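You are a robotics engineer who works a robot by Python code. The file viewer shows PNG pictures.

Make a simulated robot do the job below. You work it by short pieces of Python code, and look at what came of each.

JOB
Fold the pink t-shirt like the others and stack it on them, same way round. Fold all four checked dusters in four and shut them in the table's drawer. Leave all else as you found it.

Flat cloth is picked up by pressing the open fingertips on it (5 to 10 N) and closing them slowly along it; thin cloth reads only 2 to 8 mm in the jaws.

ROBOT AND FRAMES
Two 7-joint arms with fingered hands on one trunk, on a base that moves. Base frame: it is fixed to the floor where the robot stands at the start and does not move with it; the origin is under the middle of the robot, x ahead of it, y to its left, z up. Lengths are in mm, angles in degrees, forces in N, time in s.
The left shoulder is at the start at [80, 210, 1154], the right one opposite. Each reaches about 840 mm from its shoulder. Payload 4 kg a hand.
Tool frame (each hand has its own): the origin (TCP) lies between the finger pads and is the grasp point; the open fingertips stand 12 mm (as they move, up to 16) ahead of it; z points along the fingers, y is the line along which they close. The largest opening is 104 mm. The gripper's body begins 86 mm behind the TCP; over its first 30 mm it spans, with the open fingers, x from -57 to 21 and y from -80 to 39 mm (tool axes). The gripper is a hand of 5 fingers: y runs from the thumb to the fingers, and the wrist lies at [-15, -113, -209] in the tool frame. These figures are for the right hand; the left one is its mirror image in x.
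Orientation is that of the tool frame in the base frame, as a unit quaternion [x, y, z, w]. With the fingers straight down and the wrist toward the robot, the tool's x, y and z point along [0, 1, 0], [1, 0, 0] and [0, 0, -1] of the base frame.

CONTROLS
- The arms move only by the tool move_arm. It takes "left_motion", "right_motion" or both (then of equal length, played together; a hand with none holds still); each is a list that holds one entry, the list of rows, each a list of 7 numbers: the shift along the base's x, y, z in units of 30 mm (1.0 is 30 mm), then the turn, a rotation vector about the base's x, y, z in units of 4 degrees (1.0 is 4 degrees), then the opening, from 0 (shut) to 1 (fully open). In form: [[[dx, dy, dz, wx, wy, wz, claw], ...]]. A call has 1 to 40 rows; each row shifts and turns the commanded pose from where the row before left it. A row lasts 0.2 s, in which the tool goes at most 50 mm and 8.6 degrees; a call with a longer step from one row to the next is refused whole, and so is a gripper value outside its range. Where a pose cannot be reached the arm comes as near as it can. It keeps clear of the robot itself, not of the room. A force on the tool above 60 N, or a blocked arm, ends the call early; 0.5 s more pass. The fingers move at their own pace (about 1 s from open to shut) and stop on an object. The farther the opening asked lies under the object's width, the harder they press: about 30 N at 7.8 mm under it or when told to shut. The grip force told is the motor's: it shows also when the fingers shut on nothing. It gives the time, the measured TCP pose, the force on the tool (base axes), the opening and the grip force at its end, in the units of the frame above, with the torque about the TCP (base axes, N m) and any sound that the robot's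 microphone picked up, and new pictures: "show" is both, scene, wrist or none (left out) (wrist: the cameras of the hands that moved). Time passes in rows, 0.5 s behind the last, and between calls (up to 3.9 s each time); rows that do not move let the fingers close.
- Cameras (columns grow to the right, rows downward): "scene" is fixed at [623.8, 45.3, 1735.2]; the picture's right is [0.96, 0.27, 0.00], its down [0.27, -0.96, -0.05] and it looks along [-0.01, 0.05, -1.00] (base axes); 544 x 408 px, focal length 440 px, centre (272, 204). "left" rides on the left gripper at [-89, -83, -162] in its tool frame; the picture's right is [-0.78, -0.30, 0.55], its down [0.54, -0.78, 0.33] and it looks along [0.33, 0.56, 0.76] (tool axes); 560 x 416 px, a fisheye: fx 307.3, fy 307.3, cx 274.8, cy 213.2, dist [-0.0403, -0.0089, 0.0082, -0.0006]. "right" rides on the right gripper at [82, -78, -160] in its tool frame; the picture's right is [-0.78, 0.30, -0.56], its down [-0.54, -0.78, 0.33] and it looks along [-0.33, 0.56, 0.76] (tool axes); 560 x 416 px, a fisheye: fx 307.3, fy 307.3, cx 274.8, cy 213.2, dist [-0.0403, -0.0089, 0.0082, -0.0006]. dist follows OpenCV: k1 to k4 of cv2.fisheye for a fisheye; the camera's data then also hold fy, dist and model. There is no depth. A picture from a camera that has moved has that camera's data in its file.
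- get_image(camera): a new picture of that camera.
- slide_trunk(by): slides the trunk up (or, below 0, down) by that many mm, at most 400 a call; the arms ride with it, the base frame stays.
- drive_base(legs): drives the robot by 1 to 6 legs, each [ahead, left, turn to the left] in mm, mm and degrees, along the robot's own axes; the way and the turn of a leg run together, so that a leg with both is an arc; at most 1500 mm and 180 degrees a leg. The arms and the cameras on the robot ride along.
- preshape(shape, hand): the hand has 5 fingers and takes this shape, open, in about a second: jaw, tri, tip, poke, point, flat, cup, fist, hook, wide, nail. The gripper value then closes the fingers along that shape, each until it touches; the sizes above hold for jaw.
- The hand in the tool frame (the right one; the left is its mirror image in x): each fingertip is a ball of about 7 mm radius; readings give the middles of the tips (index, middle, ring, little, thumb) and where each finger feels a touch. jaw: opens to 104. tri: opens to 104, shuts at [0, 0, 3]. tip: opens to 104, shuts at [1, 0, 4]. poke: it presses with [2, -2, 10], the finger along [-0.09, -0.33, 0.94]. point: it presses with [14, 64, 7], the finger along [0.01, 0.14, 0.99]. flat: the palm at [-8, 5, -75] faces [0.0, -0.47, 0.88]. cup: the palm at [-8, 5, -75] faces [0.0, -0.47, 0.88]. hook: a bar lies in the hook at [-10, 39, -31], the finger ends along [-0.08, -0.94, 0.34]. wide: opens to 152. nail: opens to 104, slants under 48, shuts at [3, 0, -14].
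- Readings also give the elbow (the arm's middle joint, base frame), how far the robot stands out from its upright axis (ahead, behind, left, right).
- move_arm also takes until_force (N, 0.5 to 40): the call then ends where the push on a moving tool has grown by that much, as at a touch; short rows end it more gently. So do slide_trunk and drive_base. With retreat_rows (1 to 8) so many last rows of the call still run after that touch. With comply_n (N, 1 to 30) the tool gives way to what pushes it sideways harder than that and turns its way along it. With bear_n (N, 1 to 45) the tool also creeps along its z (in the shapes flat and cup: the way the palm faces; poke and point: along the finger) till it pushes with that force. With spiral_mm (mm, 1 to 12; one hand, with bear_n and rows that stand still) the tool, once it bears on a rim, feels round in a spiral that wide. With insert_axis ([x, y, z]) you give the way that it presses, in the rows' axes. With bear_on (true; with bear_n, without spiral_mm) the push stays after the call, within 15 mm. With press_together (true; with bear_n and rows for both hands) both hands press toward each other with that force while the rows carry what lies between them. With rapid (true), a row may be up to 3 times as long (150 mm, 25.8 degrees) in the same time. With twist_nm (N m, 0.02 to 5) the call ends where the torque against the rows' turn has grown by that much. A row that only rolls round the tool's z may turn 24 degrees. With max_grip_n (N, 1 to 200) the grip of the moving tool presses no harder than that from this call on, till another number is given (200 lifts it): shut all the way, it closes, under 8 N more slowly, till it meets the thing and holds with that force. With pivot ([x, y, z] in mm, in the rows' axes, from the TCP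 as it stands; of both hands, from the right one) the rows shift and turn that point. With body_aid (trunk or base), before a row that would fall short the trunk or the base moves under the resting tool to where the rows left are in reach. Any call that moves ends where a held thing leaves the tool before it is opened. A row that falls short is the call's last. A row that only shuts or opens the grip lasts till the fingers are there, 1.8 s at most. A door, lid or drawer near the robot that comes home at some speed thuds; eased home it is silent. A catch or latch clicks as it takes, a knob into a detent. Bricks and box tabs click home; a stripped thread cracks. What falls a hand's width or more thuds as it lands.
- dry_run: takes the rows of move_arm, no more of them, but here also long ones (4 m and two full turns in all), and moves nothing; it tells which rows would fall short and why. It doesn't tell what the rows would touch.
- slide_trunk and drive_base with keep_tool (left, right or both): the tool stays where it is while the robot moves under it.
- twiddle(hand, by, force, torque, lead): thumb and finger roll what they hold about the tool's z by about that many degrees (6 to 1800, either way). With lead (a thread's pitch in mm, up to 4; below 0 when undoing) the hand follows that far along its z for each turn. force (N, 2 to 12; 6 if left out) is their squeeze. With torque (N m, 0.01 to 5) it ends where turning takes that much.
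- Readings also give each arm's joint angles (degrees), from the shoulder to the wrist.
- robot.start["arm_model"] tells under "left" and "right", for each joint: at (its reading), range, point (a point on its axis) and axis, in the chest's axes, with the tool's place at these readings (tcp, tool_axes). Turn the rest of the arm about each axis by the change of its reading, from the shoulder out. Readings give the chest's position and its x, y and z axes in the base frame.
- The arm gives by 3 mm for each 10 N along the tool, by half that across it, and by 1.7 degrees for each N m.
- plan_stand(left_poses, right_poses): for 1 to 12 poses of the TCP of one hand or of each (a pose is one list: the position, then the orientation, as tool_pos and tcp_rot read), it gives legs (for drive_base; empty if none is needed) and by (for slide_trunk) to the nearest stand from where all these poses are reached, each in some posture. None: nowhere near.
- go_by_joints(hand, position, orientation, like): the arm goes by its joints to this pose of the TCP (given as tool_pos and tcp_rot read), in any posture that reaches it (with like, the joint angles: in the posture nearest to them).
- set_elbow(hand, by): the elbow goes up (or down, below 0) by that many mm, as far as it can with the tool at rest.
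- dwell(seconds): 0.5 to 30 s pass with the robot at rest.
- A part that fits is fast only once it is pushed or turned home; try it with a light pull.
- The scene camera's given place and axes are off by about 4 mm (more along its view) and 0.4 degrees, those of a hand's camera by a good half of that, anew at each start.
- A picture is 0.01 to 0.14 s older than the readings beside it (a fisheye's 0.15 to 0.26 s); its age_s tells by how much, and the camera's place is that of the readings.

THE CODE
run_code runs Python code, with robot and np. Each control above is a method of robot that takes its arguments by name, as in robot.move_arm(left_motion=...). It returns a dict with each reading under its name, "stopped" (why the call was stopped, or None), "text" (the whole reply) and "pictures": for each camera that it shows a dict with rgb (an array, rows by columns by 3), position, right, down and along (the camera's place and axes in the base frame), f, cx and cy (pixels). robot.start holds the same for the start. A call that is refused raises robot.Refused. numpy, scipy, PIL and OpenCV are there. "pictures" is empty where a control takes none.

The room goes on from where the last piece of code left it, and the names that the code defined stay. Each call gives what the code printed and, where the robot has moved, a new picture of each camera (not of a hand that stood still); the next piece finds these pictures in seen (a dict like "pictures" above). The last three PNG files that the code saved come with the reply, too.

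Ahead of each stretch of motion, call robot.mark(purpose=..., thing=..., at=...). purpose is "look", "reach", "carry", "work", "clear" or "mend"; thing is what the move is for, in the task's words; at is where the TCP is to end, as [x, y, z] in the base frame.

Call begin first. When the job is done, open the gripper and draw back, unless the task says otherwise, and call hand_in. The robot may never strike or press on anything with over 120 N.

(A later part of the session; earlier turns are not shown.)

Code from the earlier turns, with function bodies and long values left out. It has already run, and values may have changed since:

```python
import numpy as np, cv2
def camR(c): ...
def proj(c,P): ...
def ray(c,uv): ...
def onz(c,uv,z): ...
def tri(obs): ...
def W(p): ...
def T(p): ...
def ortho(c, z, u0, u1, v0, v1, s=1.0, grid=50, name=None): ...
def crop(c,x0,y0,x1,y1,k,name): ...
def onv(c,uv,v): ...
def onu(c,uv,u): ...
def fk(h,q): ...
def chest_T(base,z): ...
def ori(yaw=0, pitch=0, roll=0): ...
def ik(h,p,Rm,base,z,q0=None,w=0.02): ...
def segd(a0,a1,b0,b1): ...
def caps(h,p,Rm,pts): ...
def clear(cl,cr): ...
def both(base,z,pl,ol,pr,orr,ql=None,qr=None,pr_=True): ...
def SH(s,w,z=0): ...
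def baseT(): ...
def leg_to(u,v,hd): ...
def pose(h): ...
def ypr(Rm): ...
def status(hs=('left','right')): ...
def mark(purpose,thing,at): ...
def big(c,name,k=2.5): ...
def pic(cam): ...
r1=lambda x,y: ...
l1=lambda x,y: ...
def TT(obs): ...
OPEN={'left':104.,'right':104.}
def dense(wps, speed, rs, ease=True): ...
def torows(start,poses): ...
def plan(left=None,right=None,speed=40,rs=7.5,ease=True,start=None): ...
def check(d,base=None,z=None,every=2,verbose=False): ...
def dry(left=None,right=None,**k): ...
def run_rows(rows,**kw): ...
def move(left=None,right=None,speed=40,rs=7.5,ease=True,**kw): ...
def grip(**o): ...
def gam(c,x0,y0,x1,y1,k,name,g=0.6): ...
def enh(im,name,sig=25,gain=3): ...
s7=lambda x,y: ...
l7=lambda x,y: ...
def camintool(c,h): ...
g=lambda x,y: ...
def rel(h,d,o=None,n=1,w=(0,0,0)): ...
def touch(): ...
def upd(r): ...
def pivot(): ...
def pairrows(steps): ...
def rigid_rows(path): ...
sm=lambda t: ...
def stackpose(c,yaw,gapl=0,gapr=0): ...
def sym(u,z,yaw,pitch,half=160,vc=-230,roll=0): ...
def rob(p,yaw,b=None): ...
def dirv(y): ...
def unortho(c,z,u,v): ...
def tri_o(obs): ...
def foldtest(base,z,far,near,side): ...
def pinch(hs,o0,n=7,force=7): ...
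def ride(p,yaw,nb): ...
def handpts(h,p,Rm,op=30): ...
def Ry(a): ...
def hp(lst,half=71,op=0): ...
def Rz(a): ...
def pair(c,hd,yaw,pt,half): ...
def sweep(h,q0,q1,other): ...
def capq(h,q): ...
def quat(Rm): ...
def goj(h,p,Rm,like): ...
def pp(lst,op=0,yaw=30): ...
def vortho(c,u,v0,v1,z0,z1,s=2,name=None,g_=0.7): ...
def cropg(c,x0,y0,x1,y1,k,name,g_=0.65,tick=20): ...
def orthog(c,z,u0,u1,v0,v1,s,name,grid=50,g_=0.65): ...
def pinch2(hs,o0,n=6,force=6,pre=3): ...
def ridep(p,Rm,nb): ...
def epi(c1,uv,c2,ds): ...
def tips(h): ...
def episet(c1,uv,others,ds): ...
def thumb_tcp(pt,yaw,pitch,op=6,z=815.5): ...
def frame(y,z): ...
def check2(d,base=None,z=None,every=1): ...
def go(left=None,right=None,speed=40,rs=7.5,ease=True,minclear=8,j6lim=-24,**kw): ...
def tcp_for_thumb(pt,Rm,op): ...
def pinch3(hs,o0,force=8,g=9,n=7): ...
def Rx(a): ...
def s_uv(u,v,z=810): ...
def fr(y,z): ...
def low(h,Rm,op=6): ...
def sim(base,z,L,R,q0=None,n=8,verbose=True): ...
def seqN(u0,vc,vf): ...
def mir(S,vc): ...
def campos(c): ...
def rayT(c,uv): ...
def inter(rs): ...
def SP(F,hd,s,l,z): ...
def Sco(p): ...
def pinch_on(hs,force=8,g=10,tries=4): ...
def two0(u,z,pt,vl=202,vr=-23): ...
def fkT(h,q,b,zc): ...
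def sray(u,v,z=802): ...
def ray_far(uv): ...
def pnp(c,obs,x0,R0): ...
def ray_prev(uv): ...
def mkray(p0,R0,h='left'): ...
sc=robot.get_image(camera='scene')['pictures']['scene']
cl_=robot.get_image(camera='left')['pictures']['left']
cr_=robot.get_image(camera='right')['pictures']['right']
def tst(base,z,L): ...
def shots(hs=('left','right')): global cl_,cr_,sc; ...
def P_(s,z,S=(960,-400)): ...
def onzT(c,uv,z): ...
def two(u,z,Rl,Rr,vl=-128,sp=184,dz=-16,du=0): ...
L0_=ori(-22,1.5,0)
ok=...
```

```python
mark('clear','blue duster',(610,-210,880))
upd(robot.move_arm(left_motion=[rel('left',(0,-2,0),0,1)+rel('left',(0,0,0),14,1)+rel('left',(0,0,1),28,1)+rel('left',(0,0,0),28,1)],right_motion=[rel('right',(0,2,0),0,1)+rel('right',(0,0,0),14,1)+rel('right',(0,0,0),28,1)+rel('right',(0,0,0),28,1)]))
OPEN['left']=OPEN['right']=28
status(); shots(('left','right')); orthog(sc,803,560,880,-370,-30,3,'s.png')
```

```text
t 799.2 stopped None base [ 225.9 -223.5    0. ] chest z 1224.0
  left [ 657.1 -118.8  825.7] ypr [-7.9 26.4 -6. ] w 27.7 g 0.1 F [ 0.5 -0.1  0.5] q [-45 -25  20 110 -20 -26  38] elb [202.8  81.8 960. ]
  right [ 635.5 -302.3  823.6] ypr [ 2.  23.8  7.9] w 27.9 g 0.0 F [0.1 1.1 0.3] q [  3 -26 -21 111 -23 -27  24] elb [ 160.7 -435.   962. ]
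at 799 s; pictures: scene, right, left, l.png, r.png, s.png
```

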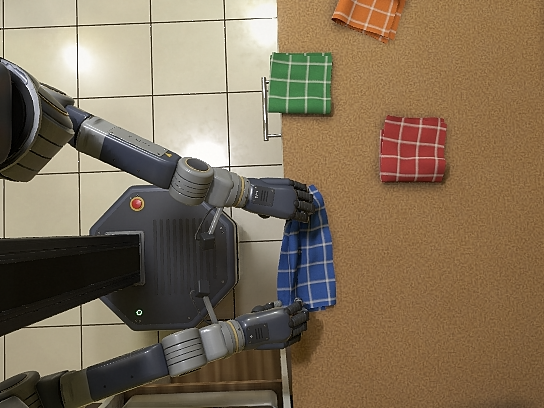

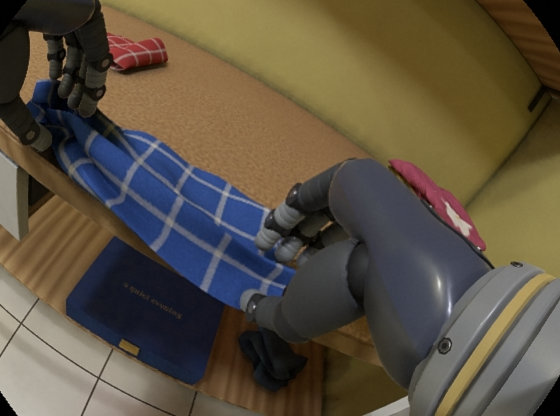

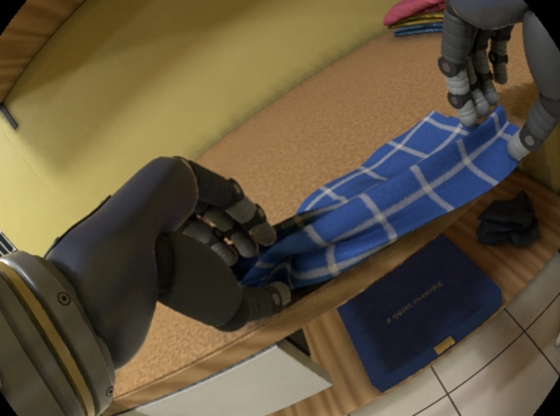

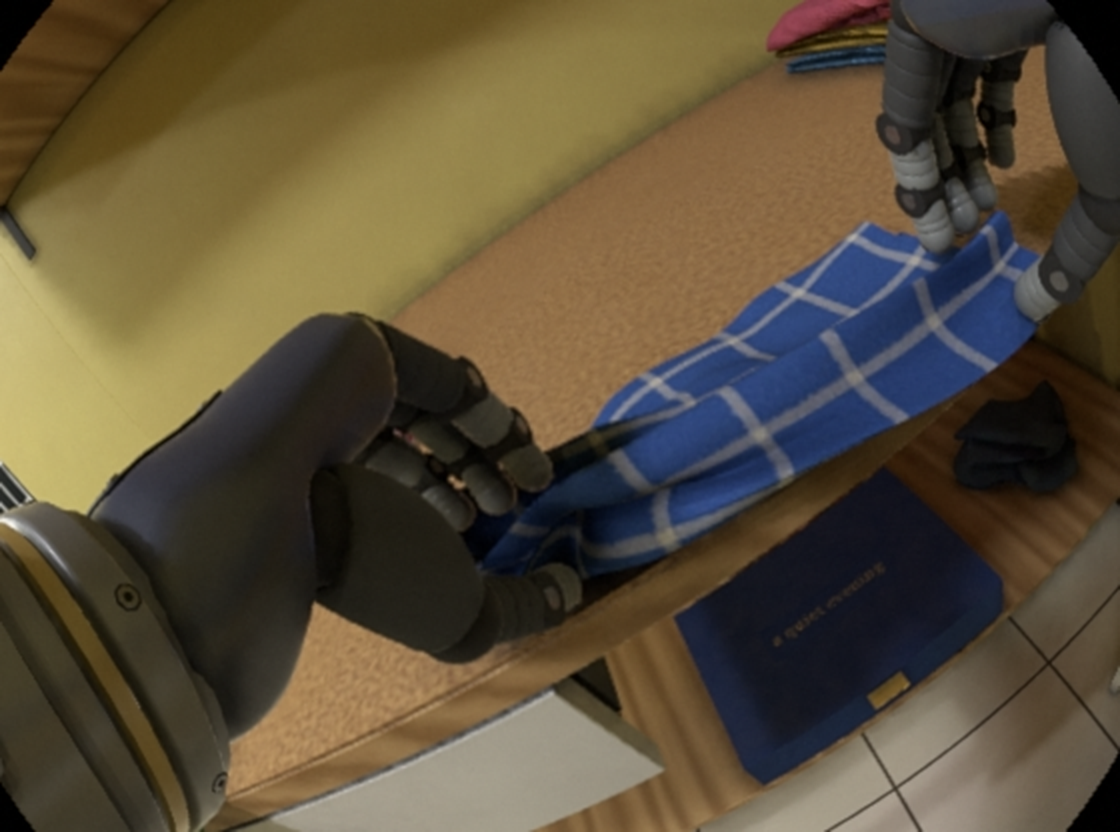

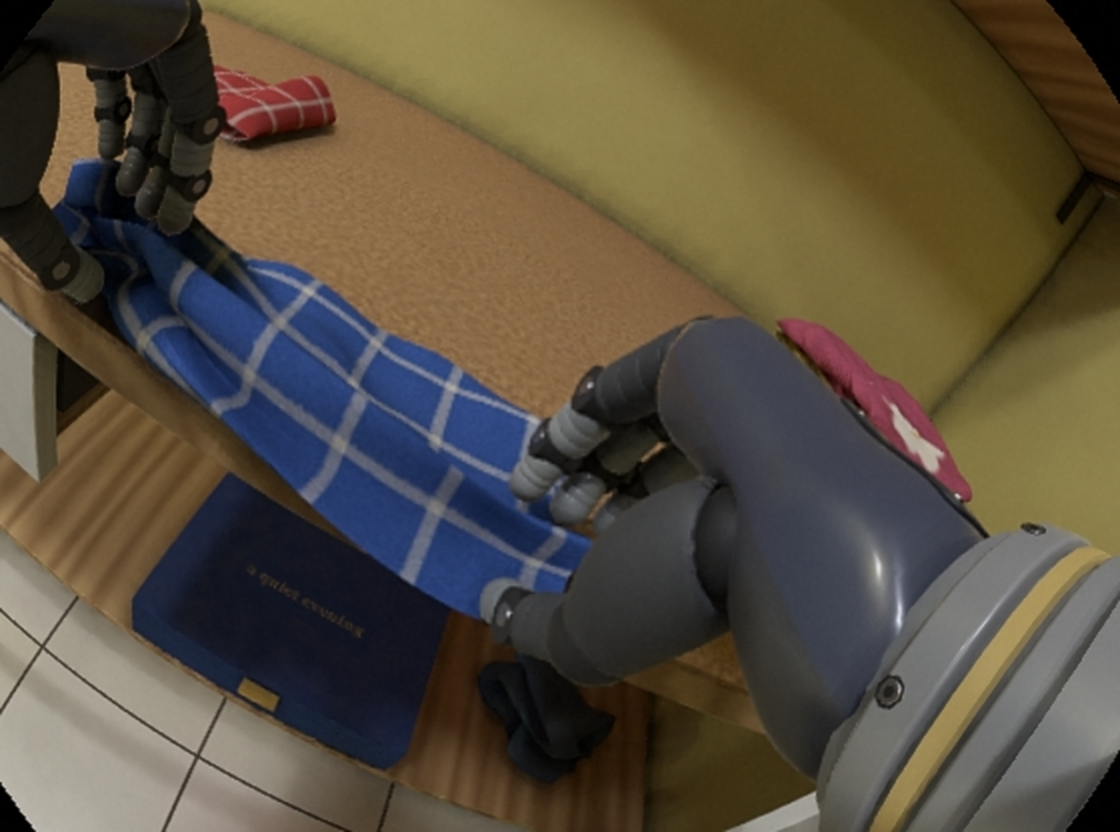

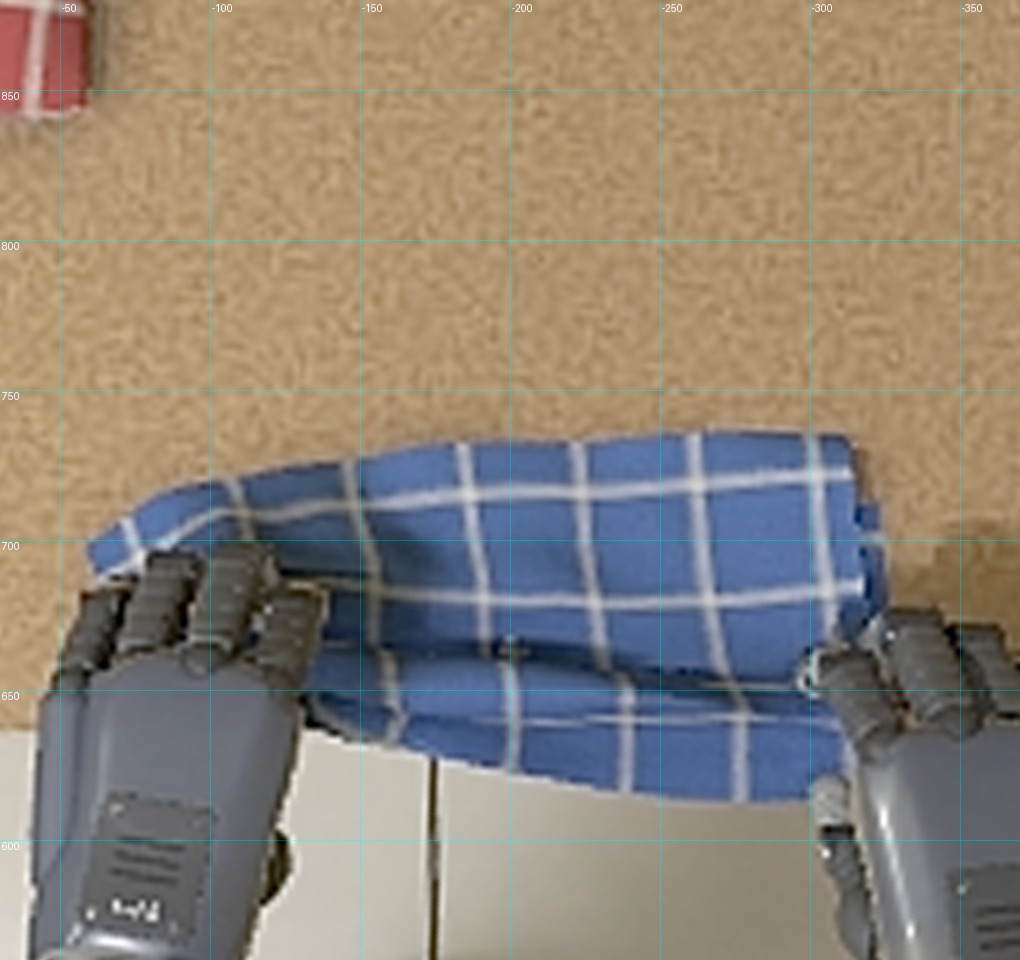

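```python
status()
mark('clear','blue duster',(620,-210,880))
ok=go(left=[((645,-117,850),ori(-8,22,-6),34),((625,-60,888),ori(-8,16,-6),34)],
      right=[((628,-304,848),ori(2,20,8),34),((615,-350,885),ori(2,14,8),34)],speed=18,rs=5)
status(); shots(('left','right')); orthog(sc,803,560,880,-370,-30,3,'s.png')
```

```text
t 799.2 stopped None base [ 225.9 -223.5    0. ] chest z 1224.0
  left [ 657.1 -118.8  825.7] ypr [-7.9 26.4 -6. ] w 27.7 g 0.1 F [ 0.5 -0.1  0.5] q [-45 -25  20 110 -20 -26  38] elb [202.8  81.8 960. ]
  right [ 635.5 -302.3  823.6] ypr [ 2.  23.8  7.9] w 27.9 g 0.0 F [0.1 1.1 0.3] q [  3 -26 -21 111 -23 -27  24] elb [ 160.7 -435.   962. ]
rows 7 clear (36, ('cam', 'cam'), 0) j6max {'left': -30, 'right': -31} err 0 shelf top 0 umax 685 vmin -501 zlow 844 {'left': [-54, -30, 42, 126, 12, -50, 16], 'right': [1, -21, -10, 127, -1, -55, 7]}
  >> left joints allow a turn about the tool's z of: [90.0, -90.0] | right joints allow a turn about the tool's z of: [70.0, -100.0] | stops so far: 1
t 801.0 stopped None base [ 225.9 -223.5    0. ] chest z 1223.8
  left [624.5 -60.3 888.6] ypr [-7.9 15.8 -6.1] w 33.0 g 0.1 F [-1.   0.   1.4] q [-55 -32  41 128  12 -49  19] elb [199.5 117.6 978. ]
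  right [ 615.7 -350.   884.9] ypr [ 1.9 14.3  8. ] w 33.5 g 0.0 F [-0.5 -0.4 -0.3] q [  0 -22 -10 128  -2 -54   8] elb [ 175.  -439.5  954. ]
at 801 s; pictures: scene, right, left, l.png, r.png, s.png
```

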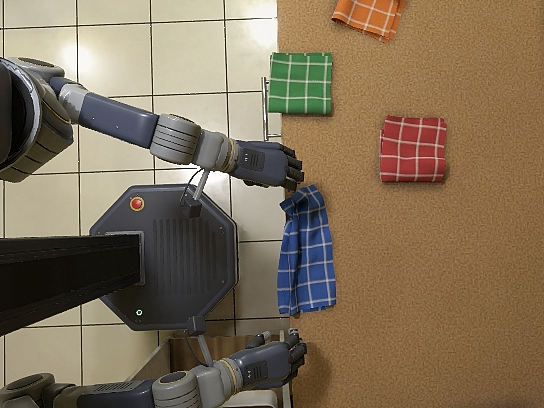

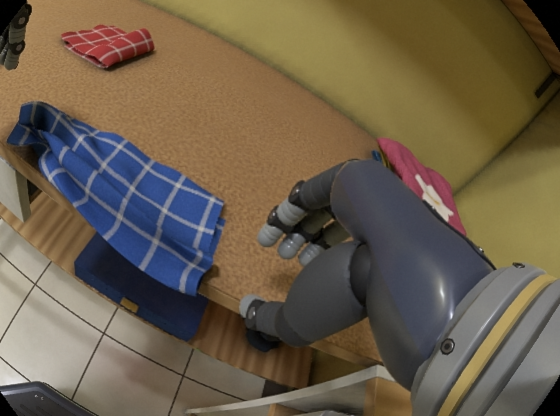

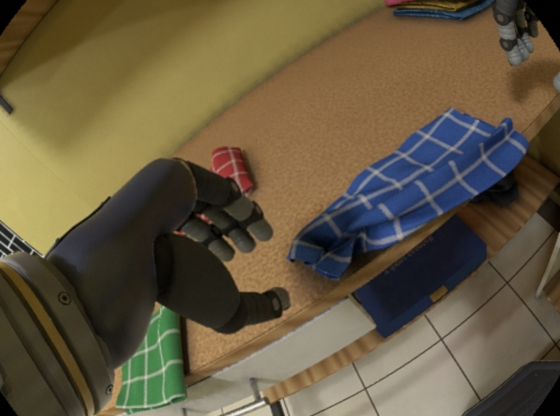

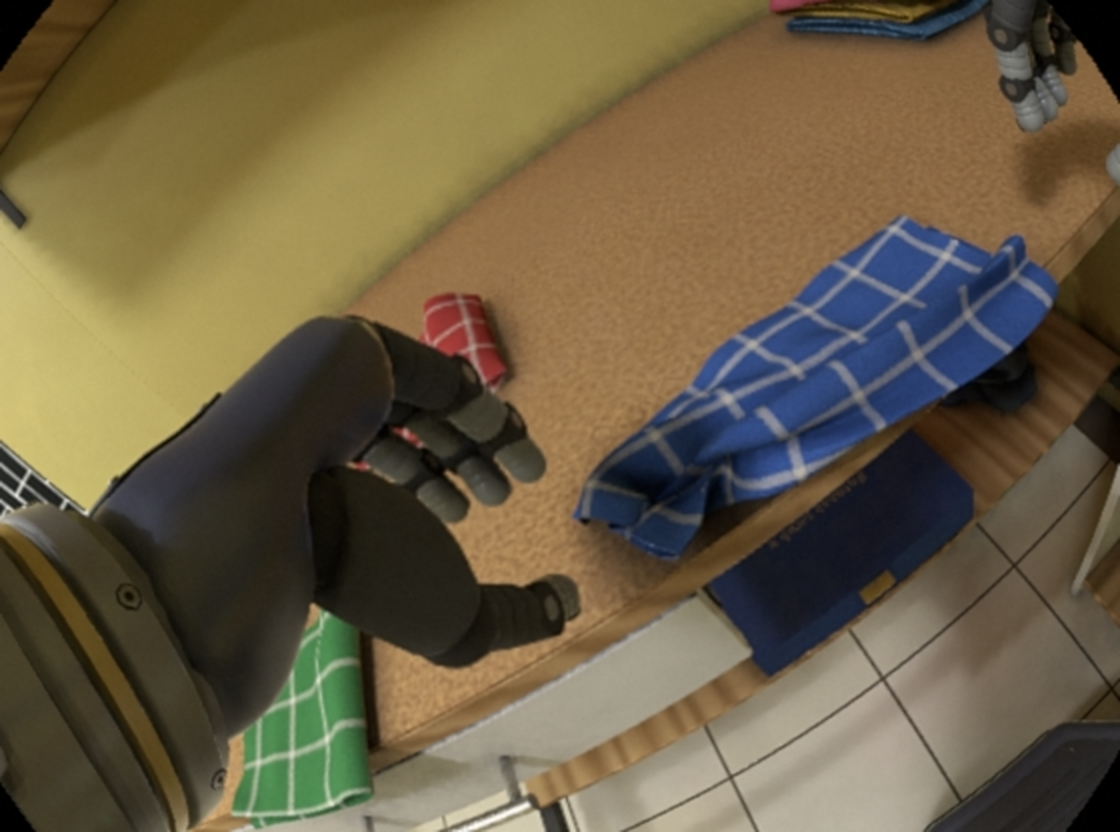

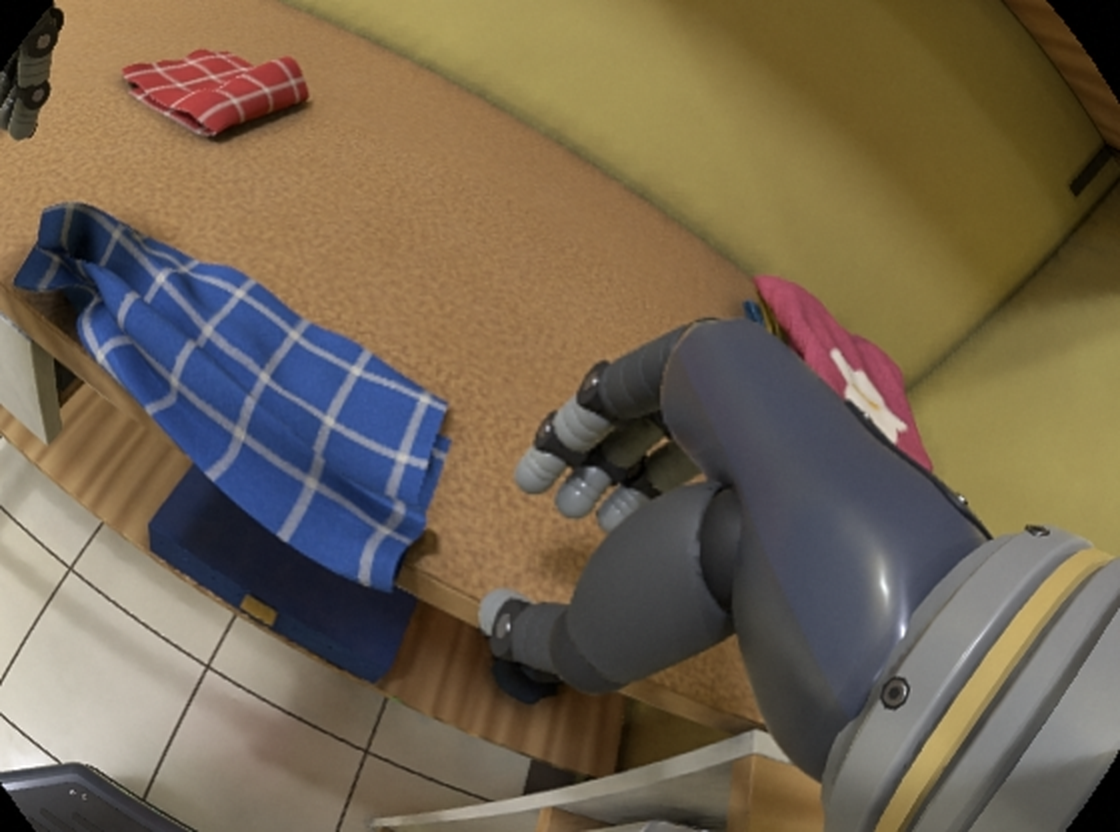

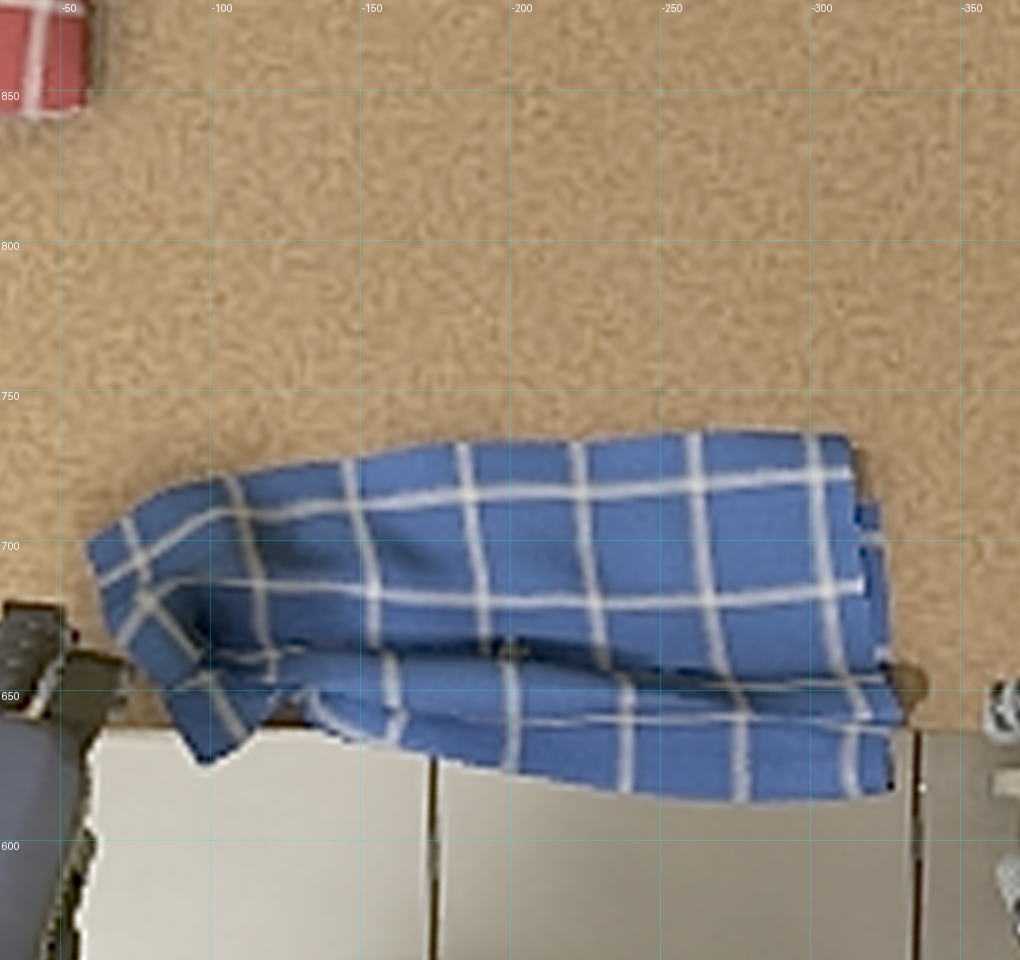

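```python
cropg(cl_,275,160,435,295,6.8,'a.png',g_=0.5,tick=20)
cropg(cr_,120,160,250,310,7,'b.png',g_=0.55,tick=20)
cropg(cr_,0,85,150,235,7,'c.png',g_=0.5,tick=20)
Q={'crest i1':((397,508),(641,-317)),'4,i2':((312,485),(641,-277)),'4,i3':((241,434),(640,-238)),'4,i4':((176,385),(639,-200)),'6,i2':((329,421),(680,-266)),'6,i3':((263,378),(679,-228)),'6,i4':((208,334),(680,-191)),'6,i5':((161,277),(684,-154)),'7,i4':((242,291),(716,-186)),'A':((448,405),(735,-312)),'D':((450,440),(712,-323)),'foldR':((390,590),(617,-327)),'knotside':((15,286),(625,-98))}
for k,(a,b) in Q.items():
    p,e=inter([rayT(cr_,np.array(a)/2),sray(b[0],b[1],803)]); print(k,p,e[0])
```

```text
crest i1 [ 640.  -308.6  829.6] 0.6
4,i2 [ 640.6 -272.6  811.4] 0.2
4,i3 [ 639.9 -234.4  815.9] 0.7
4,i4 [ 639.3 -197.2  819.6] 1.3
6,i2 [ 679.7 -262.4  806.3] 0.2
6,i3 [ 678.4 -224.3  809.1] 0.3
6,i4 [ 679.4 -187.8  812.8] 0.3
6,i5 [ 682.4 -151.1  825.1] 0.3
7,i4 [ 715.1 -183.1  813.8] 0.6
A [ 735.2 -309.1  801.6] 0.1
D [ 711.8 -319.   803.7] 0.9
foldR [ 616.9 -322.3  808.4] 0.7
knotside [624.9 -96.6 827.1] 0.4
at 801 s; pictures: a.png, b.png, c.png
```

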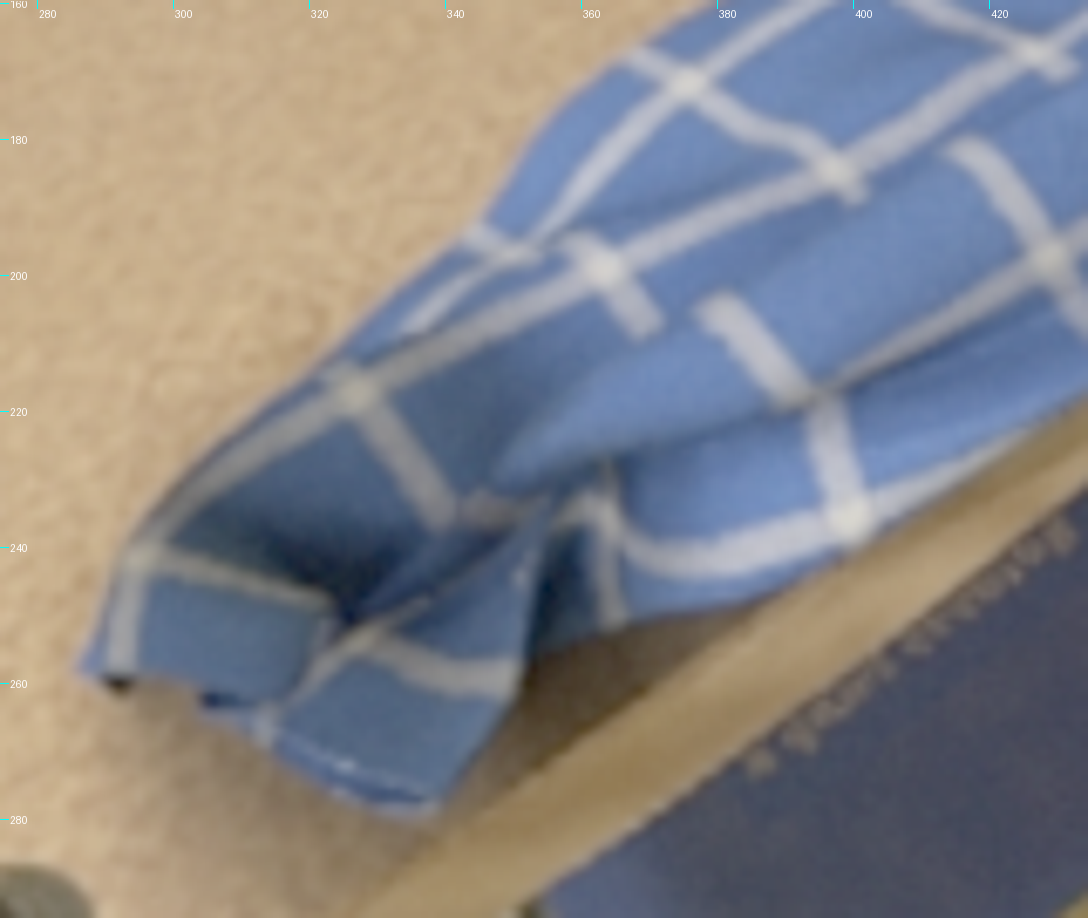

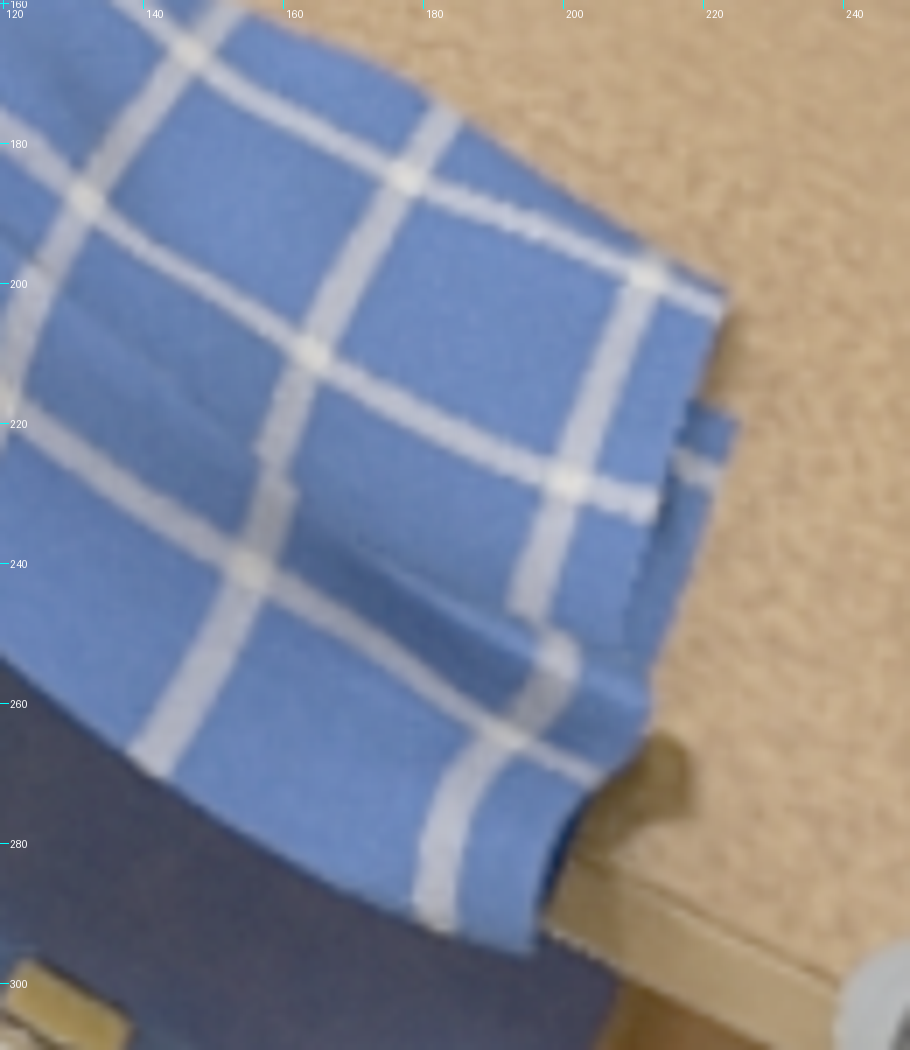

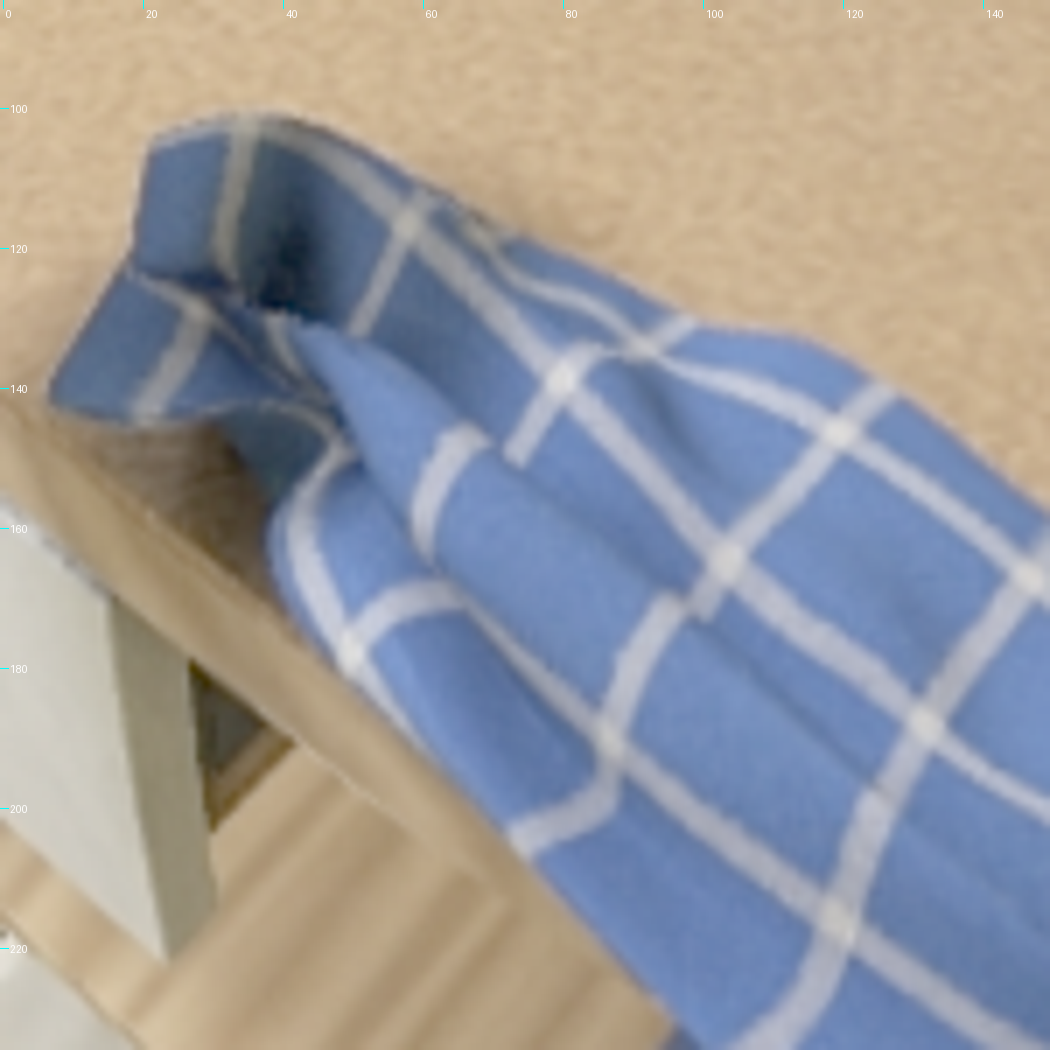

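```python
c_=-195
def seq(c):
    L=[((641,-103,822),ori(-12,40,-4)),((770,-95,925),ori(-8,14,-6)),((668,-95,826),ori(-8,28,-5)),((596,c-112,806),ori(-4,35,0)),((640,c-21,916),ori(24,0,-52)),((633,c-31,872),ori(58,0,-53)),((637,c+96,840),Rx(-32)@ori(84,0,-49))]
    R=[((641,-305,817),ori(0,8,4)),((770,-300,950),ori(0,6,6)),((632,-300,823),ori(0,26,5)),((700,c-260,900),ori(0,6,30)),((695,c-81,856),ori(14,6,34)),((718,c-48,860),ori(48,2,16)),((727,c+106,826),ori(87,-26,-12))]
    return L,R
for nb,cz in [((185,-200,0),1224),((185,-200,0),1160),((185,-200,0),1110)]:
    print('--',nb,cz); sim(nb,cz,*seq(c_))
```

```text
-- (185, -200, 0) 1224
0 clr 93 ('cam', 'cam') err [0, 0] top 0 um 688 [[-20, -21, 5, 99, -3, -1, 7], [-3, -4, -14, 106, -11, -58, 20]]
1 clr 54 ('cam', 'cam') err [0, 0] top 0 um 819 [[-20, 24, 17, 94, 3, -67, -5], [-3, 32, -11, 92, 1, -81, 17]]
2 clr 43 ('cam', 'cam') err [0, 0] top 0 um 799 [[-24, -12, 10, 102, -2, -25, 9], [-1, -18, -17, 106, -28, -28, 31]]
3 clr 24 ('cam', 'up') err [0, 0] top 0 um 750 [[-36, 7, -36, 78, -69, -66, 89], [13, 19, 19, 93, 38, -84, -18]]
4 clr 36 ('cam', 'fore') err [0, 0] top 0 um 757 [[-16, -6, -12, 112, -8, -46, 72], [-4, 13, 9, 89, 41, -70, -13]]
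5 clr 40 ('fing', 'fing') err [0, 0] top 0 um 791 [[-27, 3, -31, 95, -56, -76, 138], [-4, 32, 0, 72, 37, -84, -36]]
6 clr 15 ('cam', 'cam') err [0, 0] top 0 um 792 [[-13, -8, -17, 107, -33, -68, 147], [-29, 57, -23, 35, 20, -75, -52]]
-- (185, -200, 0) 1160
0 clr 93 ('cam', 'cam') err [0, 0] top 0 um 688 [[-33, -22, 14, 111, -16, -14, 25], [-4, 1, -14, 114, -10, -71, 19]]
1 clr 54 ('cam', 'cam') err [0, 0] top 0 um 819 [[-29, 34, 29, 98, -3, -78, -10], [-4, 41, -9, 94, 1, -91, 16]]
2 clr 43 ('cam', 'cam') err [0, 0] top 0 um 799 [[-39, -10, 24, 112, -2, -38, 11], [-5, -15, -15, 117, -23, -42, 26]]
3 clr 5 ('cam', 'up') err [0, 0] top 0 um 750 [[-57, 7, -11, 89, -66, -68, 75], [18, 25, 13, 99, 38, -93, -9]]
4 clr 32 ('cam', 'fore') err [0, 0] top 0 um 757 [[-38, 1, 9, 120, -7, -61, 71], [1, 18, 3, 96, 39, -78, -4]]
5 clr 40 ('fing', 'fing') err [0, 0] top 0 um 791 [[-52, 7, -4, 104, -54, -82, 126], [0, 37, -6, 77, 40, -91, -28]]
6 clr 15 ('cam', 'cam') err [0, 0] top 0 um 792 [[-40, -3, 8, 116, -30, -82, 143], [-25, 61, -29, 42, 26, -84, -49]]
-- (185, -200, 0) 1110
0 clr 93 ('cam', 'cam') err [0, 0] top 0 um 688 [[-46, -22, 25, 120, -14, -24, 27], [-6, 8, -13, 119, -9, -83, 18]]
1 clr 54 ('cam', 'cam') err [0, 0] top 0 um 819 [[-32, 43, 33, 99, -8, -86, -14], [-6, 48, -8, 93, 2, -98, 16]]
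2 clr 43 ('cam', 'cam') err [0, 0] top 0 um 799 [[-47, -6, 33, 119, 0, -49, 9], [-8, -11, -14, 124, -21, -53, 23]]
3 clr 5 ('cam', 'up') err [0, 0] top 0 um 750 [[-70, 9, 3, 97, -64, -70, 65], [20, 32, 10, 101, 38, -100, -3]]
4 clr 32 ('cam', 'up') err [0, 0] top 0 um 757 [[-51, 10, 23, 124, -7, -73, 66], [2, 23, 2, 100, 39, -85, 2]]
5 clr 40 ('fing', 'fing') err [0, 0] top 0 um 791 [[-67, 12, 13, 109, -56, -86, 116], [1, 43, -8, 80, 41, -96, -23]]
6 clr 15 ('cam', 'cam') err [0, 0] top 0 um 792 [[-57, 3, 26, 122, -31, -91, 135], [-24, 65, -32, 45, 30, -90, -47]]
at 801 s; pictures: none, as the robot has not moved
```

```python
def seq(c):
    L=[((641,-103,822),ori(-6,38,0)),((770,-95,925),ori(-8,14,-6)),((668,-95,826),ori(-8,28,-5)),((596,c-112,806),ori(-4,35,0)),((640,c-21,916),ori(24,0,-52)),((633,c-31,872),ori(58,0,-53)),((637,c+96,840),Rx(-32)@ori(84,0,-49))]
    R=[((641,-305,817),ori(0,8,4)),((770,-300,950),ori(0,6,6)),((632,-300,823),ori(0,26,5)),((720,c-280,900),ori(10,6,40)),((695,c-81,856),ori(14,6,34)),((718,c-48,860),ori(48,2,16)),((727,c+106,826),ori(87,-26,-12))]
    return L,R
for nb,cz in [((170,-225,0),1110),((185,-230,0),1090)]:
    print('--',nb,cz); sim(nb,cz,*seq(c_))
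```

```text
-- (170, -225, 0) 1110
0 clr 68 ('cam', 'cam') err [0, 0] top 0 um 688 [[-50, -19, 27, 119, -28, -34, 37], [-9, 12, -14, 114, -11, -83, 22]]
1 clr 54 ('cam', 'cam') err [0, 0] top 0 um 819 [[-28, 45, 34, 96, -6, -86, -18], [-9, 51, -8, 88, 0, -96, 18]]
2 clr 43 ('cam', 'cam') err [0, 0] top 0 um 799 [[-43, -3, 37, 117, 9, -50, -1], [-11, -5, -16, 120, -25, -56, 29]]
3 clr 34 ('cam', 'up') err [0, 0] top 0 um 780 [[-67, 6, 5, 100, -62, -66, 63], [22, 40, 10, 81, 50, -100, -10]]
4 clr 53 ('cam', 'up') err [0, 0] top 0 um 777 [[-46, 11, 26, 124, -1, -73, 60], [0, 25, -1, 97, 37, -82, 5]]
5 clr 40 ('fing', 'fing') err [0, 0] top 0 um 791 [[-63, 10, 14, 112, -52, -83, 113], [-1, 45, -10, 75, 41, -93, -21]]
6 clr 15 ('cam', 'cam') err [0, 0] top 0 um 792 [[-52, 4, 28, 121, -27, -88, 130], [-28, 71, -32, 32, 31, -84, -48]]
-- (185, -230, 0) 1090
0 clr 68 ('cam', 'cam') err [0, 0] top 0 um 688 [[-50, -21, 27, 125, -26, -37, 36], [-11, 13, -15, 118, -12, -89, 23]]
1 clr 54 ('cam', 'cam') err [0, 0] top 0 um 819 [[-28, 46, 34, 100, -7, -91, -18], [-10, 52, -8, 91, -1, -101, 18]]
2 clr 43 ('cam', 'cam') err [0, 0] top 0 um 799 [[-43, -4, 37, 122, 9, -54, -1], [-13, -5, -17, 124, -27, -62, 30]]
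3 clr 32 ('cam', 'up') err [0, 0] top 0 um 780 [[-67, 6, 3, 104, -61, -70, 60], [22, 40, 11, 86, 50, -103, -7]]
4 clr 51 ('cam', 'up') err [0, 0] top 0 um 777 [[-46, 12, 25, 128, -1, -79, 60], [-1, 25, -1, 102, 36, -85, 9]]
5 clr 40 ('fing', 'fing') err [0, 0] top 0 um 791 [[-64, 11, 13, 116, -53, -87, 110], [-2, 45, -10, 80, 41, -96, -18]]
6 clr 15 ('cam', 'cam') err [0, 0] top 0 um 792 [[-52, 4, 28, 126, -27, -93, 128], [-28, 71, -33, 38, 31, -88, -45]]
at 801 s; pictures: none, as the robot has not moved
```

```python
mark('mend','blue duster',(615,-200,835))
upd(robot.drive_base(legs=[leg_to(170,-225,0)])); status()
upd(robot.slide_trunk(by=-112,keep_tool='both')); status()
ok=go(left=[((590,-90,835),ori(-6,34,0),38),((612,-101,820),ori(-6,38,0),38)],right=[((610,-318,880),ori(0,10,5),26),((640,-305,850),ori(0,8,4),26)],speed=20,rs=6)
status(); shots(()); cropg(cl_,220,170,400,330,6,'a.png',g_=0.5); cropg(cr_,180,190,340,350,6,'b.png',g_=0.55); print(tips('left'),tips('right'))
```

```text
t 802.6 stopped None base [ 174.3 -227.8   -0.4] chest z 1223.8
  left [568.8 -61.4 888.5] ypr [-7.9 15.9 -6.1] w 33.0 g 0.1 F [0.8 0.4 1.5] q [-55 -32  41 128  12 -49  19] elb [144.5 116.4 978. ]
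  right [ 559.9 -350.9  884.9] ypr [ 1.9 14.4  7.9] w 33.5 g 0.1 F [-0.8 -0.6 -0.9] q [  0 -22 -10 128  -3 -54   8] elb [ 120.  -440.8  954. ]
t 805.0 stopped None base [ 174.4 -227.7   -0.4] chest z 1111.7
  left [569.1 -61.4 888.2] ypr [-8.1 15.8 -6.1] w 33.0 g 0.0 F [ 0.7 -0.   0.2] q [-73   1  79 140  15 -89  -6] elb [236.2 -23.3 812. ]
  right [ 560.  -350.9  885.6] ypr [ 1.9 14.4  7.9] w 33.5 g 0.0 F [ 0.4  0.2 -0.2] q [ -3  -1 -11 141  -3 -89  12] elb [ 229.8 -442.4  812. ]
rows 7 clear (104, ('cam', 'cam'), 2) j6max {'left': -34, 'right': -90} err 0 shelf top 0 umax 687 vmin -505 zlow 865 {'left': [-48, -27, 21, 124, -38, -34, 49], 'right': [-9, 17, -16, 117, -10, -91, 23]}
  >> left joints allow a turn about the tool's z of: [50.0, -300.0] | right joints allow a turn about the tool's z of: [190.0, -230.0] | stops so far: 1
t 806.9 stopped None base [ 174.4 -227.7   -0.4] chest z 1111.3
  left [ 612.3 -100.8  820.5] ypr [-5.7 38.1  0. ] w 37.0 g 0.1 F [ 0.1 -0.4 -0.1] q [-54 -28  23 124 -41 -36  53] elb [154.4 104.8 855. ]
  right [ 639.8 -304.3  849.3] ypr [0.1 7.7 4.2] w 28.3 g 0.1 F [-1.3  0.6  1.4] q [ -9  16 -16 118 -10 -91  22] elb [ 319.1 -432.3  818. ]
[array([ 635.2, -109.1,  833.6]), array([636.4, -91.8, 833.2]), array([636.8, -75.2, 836.4]), array([632.8, -60.8, 847.5]), array([592.8, -99.1, 801.4])] [array([ 660.3, -298.3,  848.2]), array([ 660.3, -314.2,  848.7]), array([ 661.7, -330.7,  848.9]), array([ 661.4, -348. ,  860.6]), array([ 620.2, -304.4,  844. ])]
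at 807 s; pictures: scene, right, left, s.png, a.png, b.png
```

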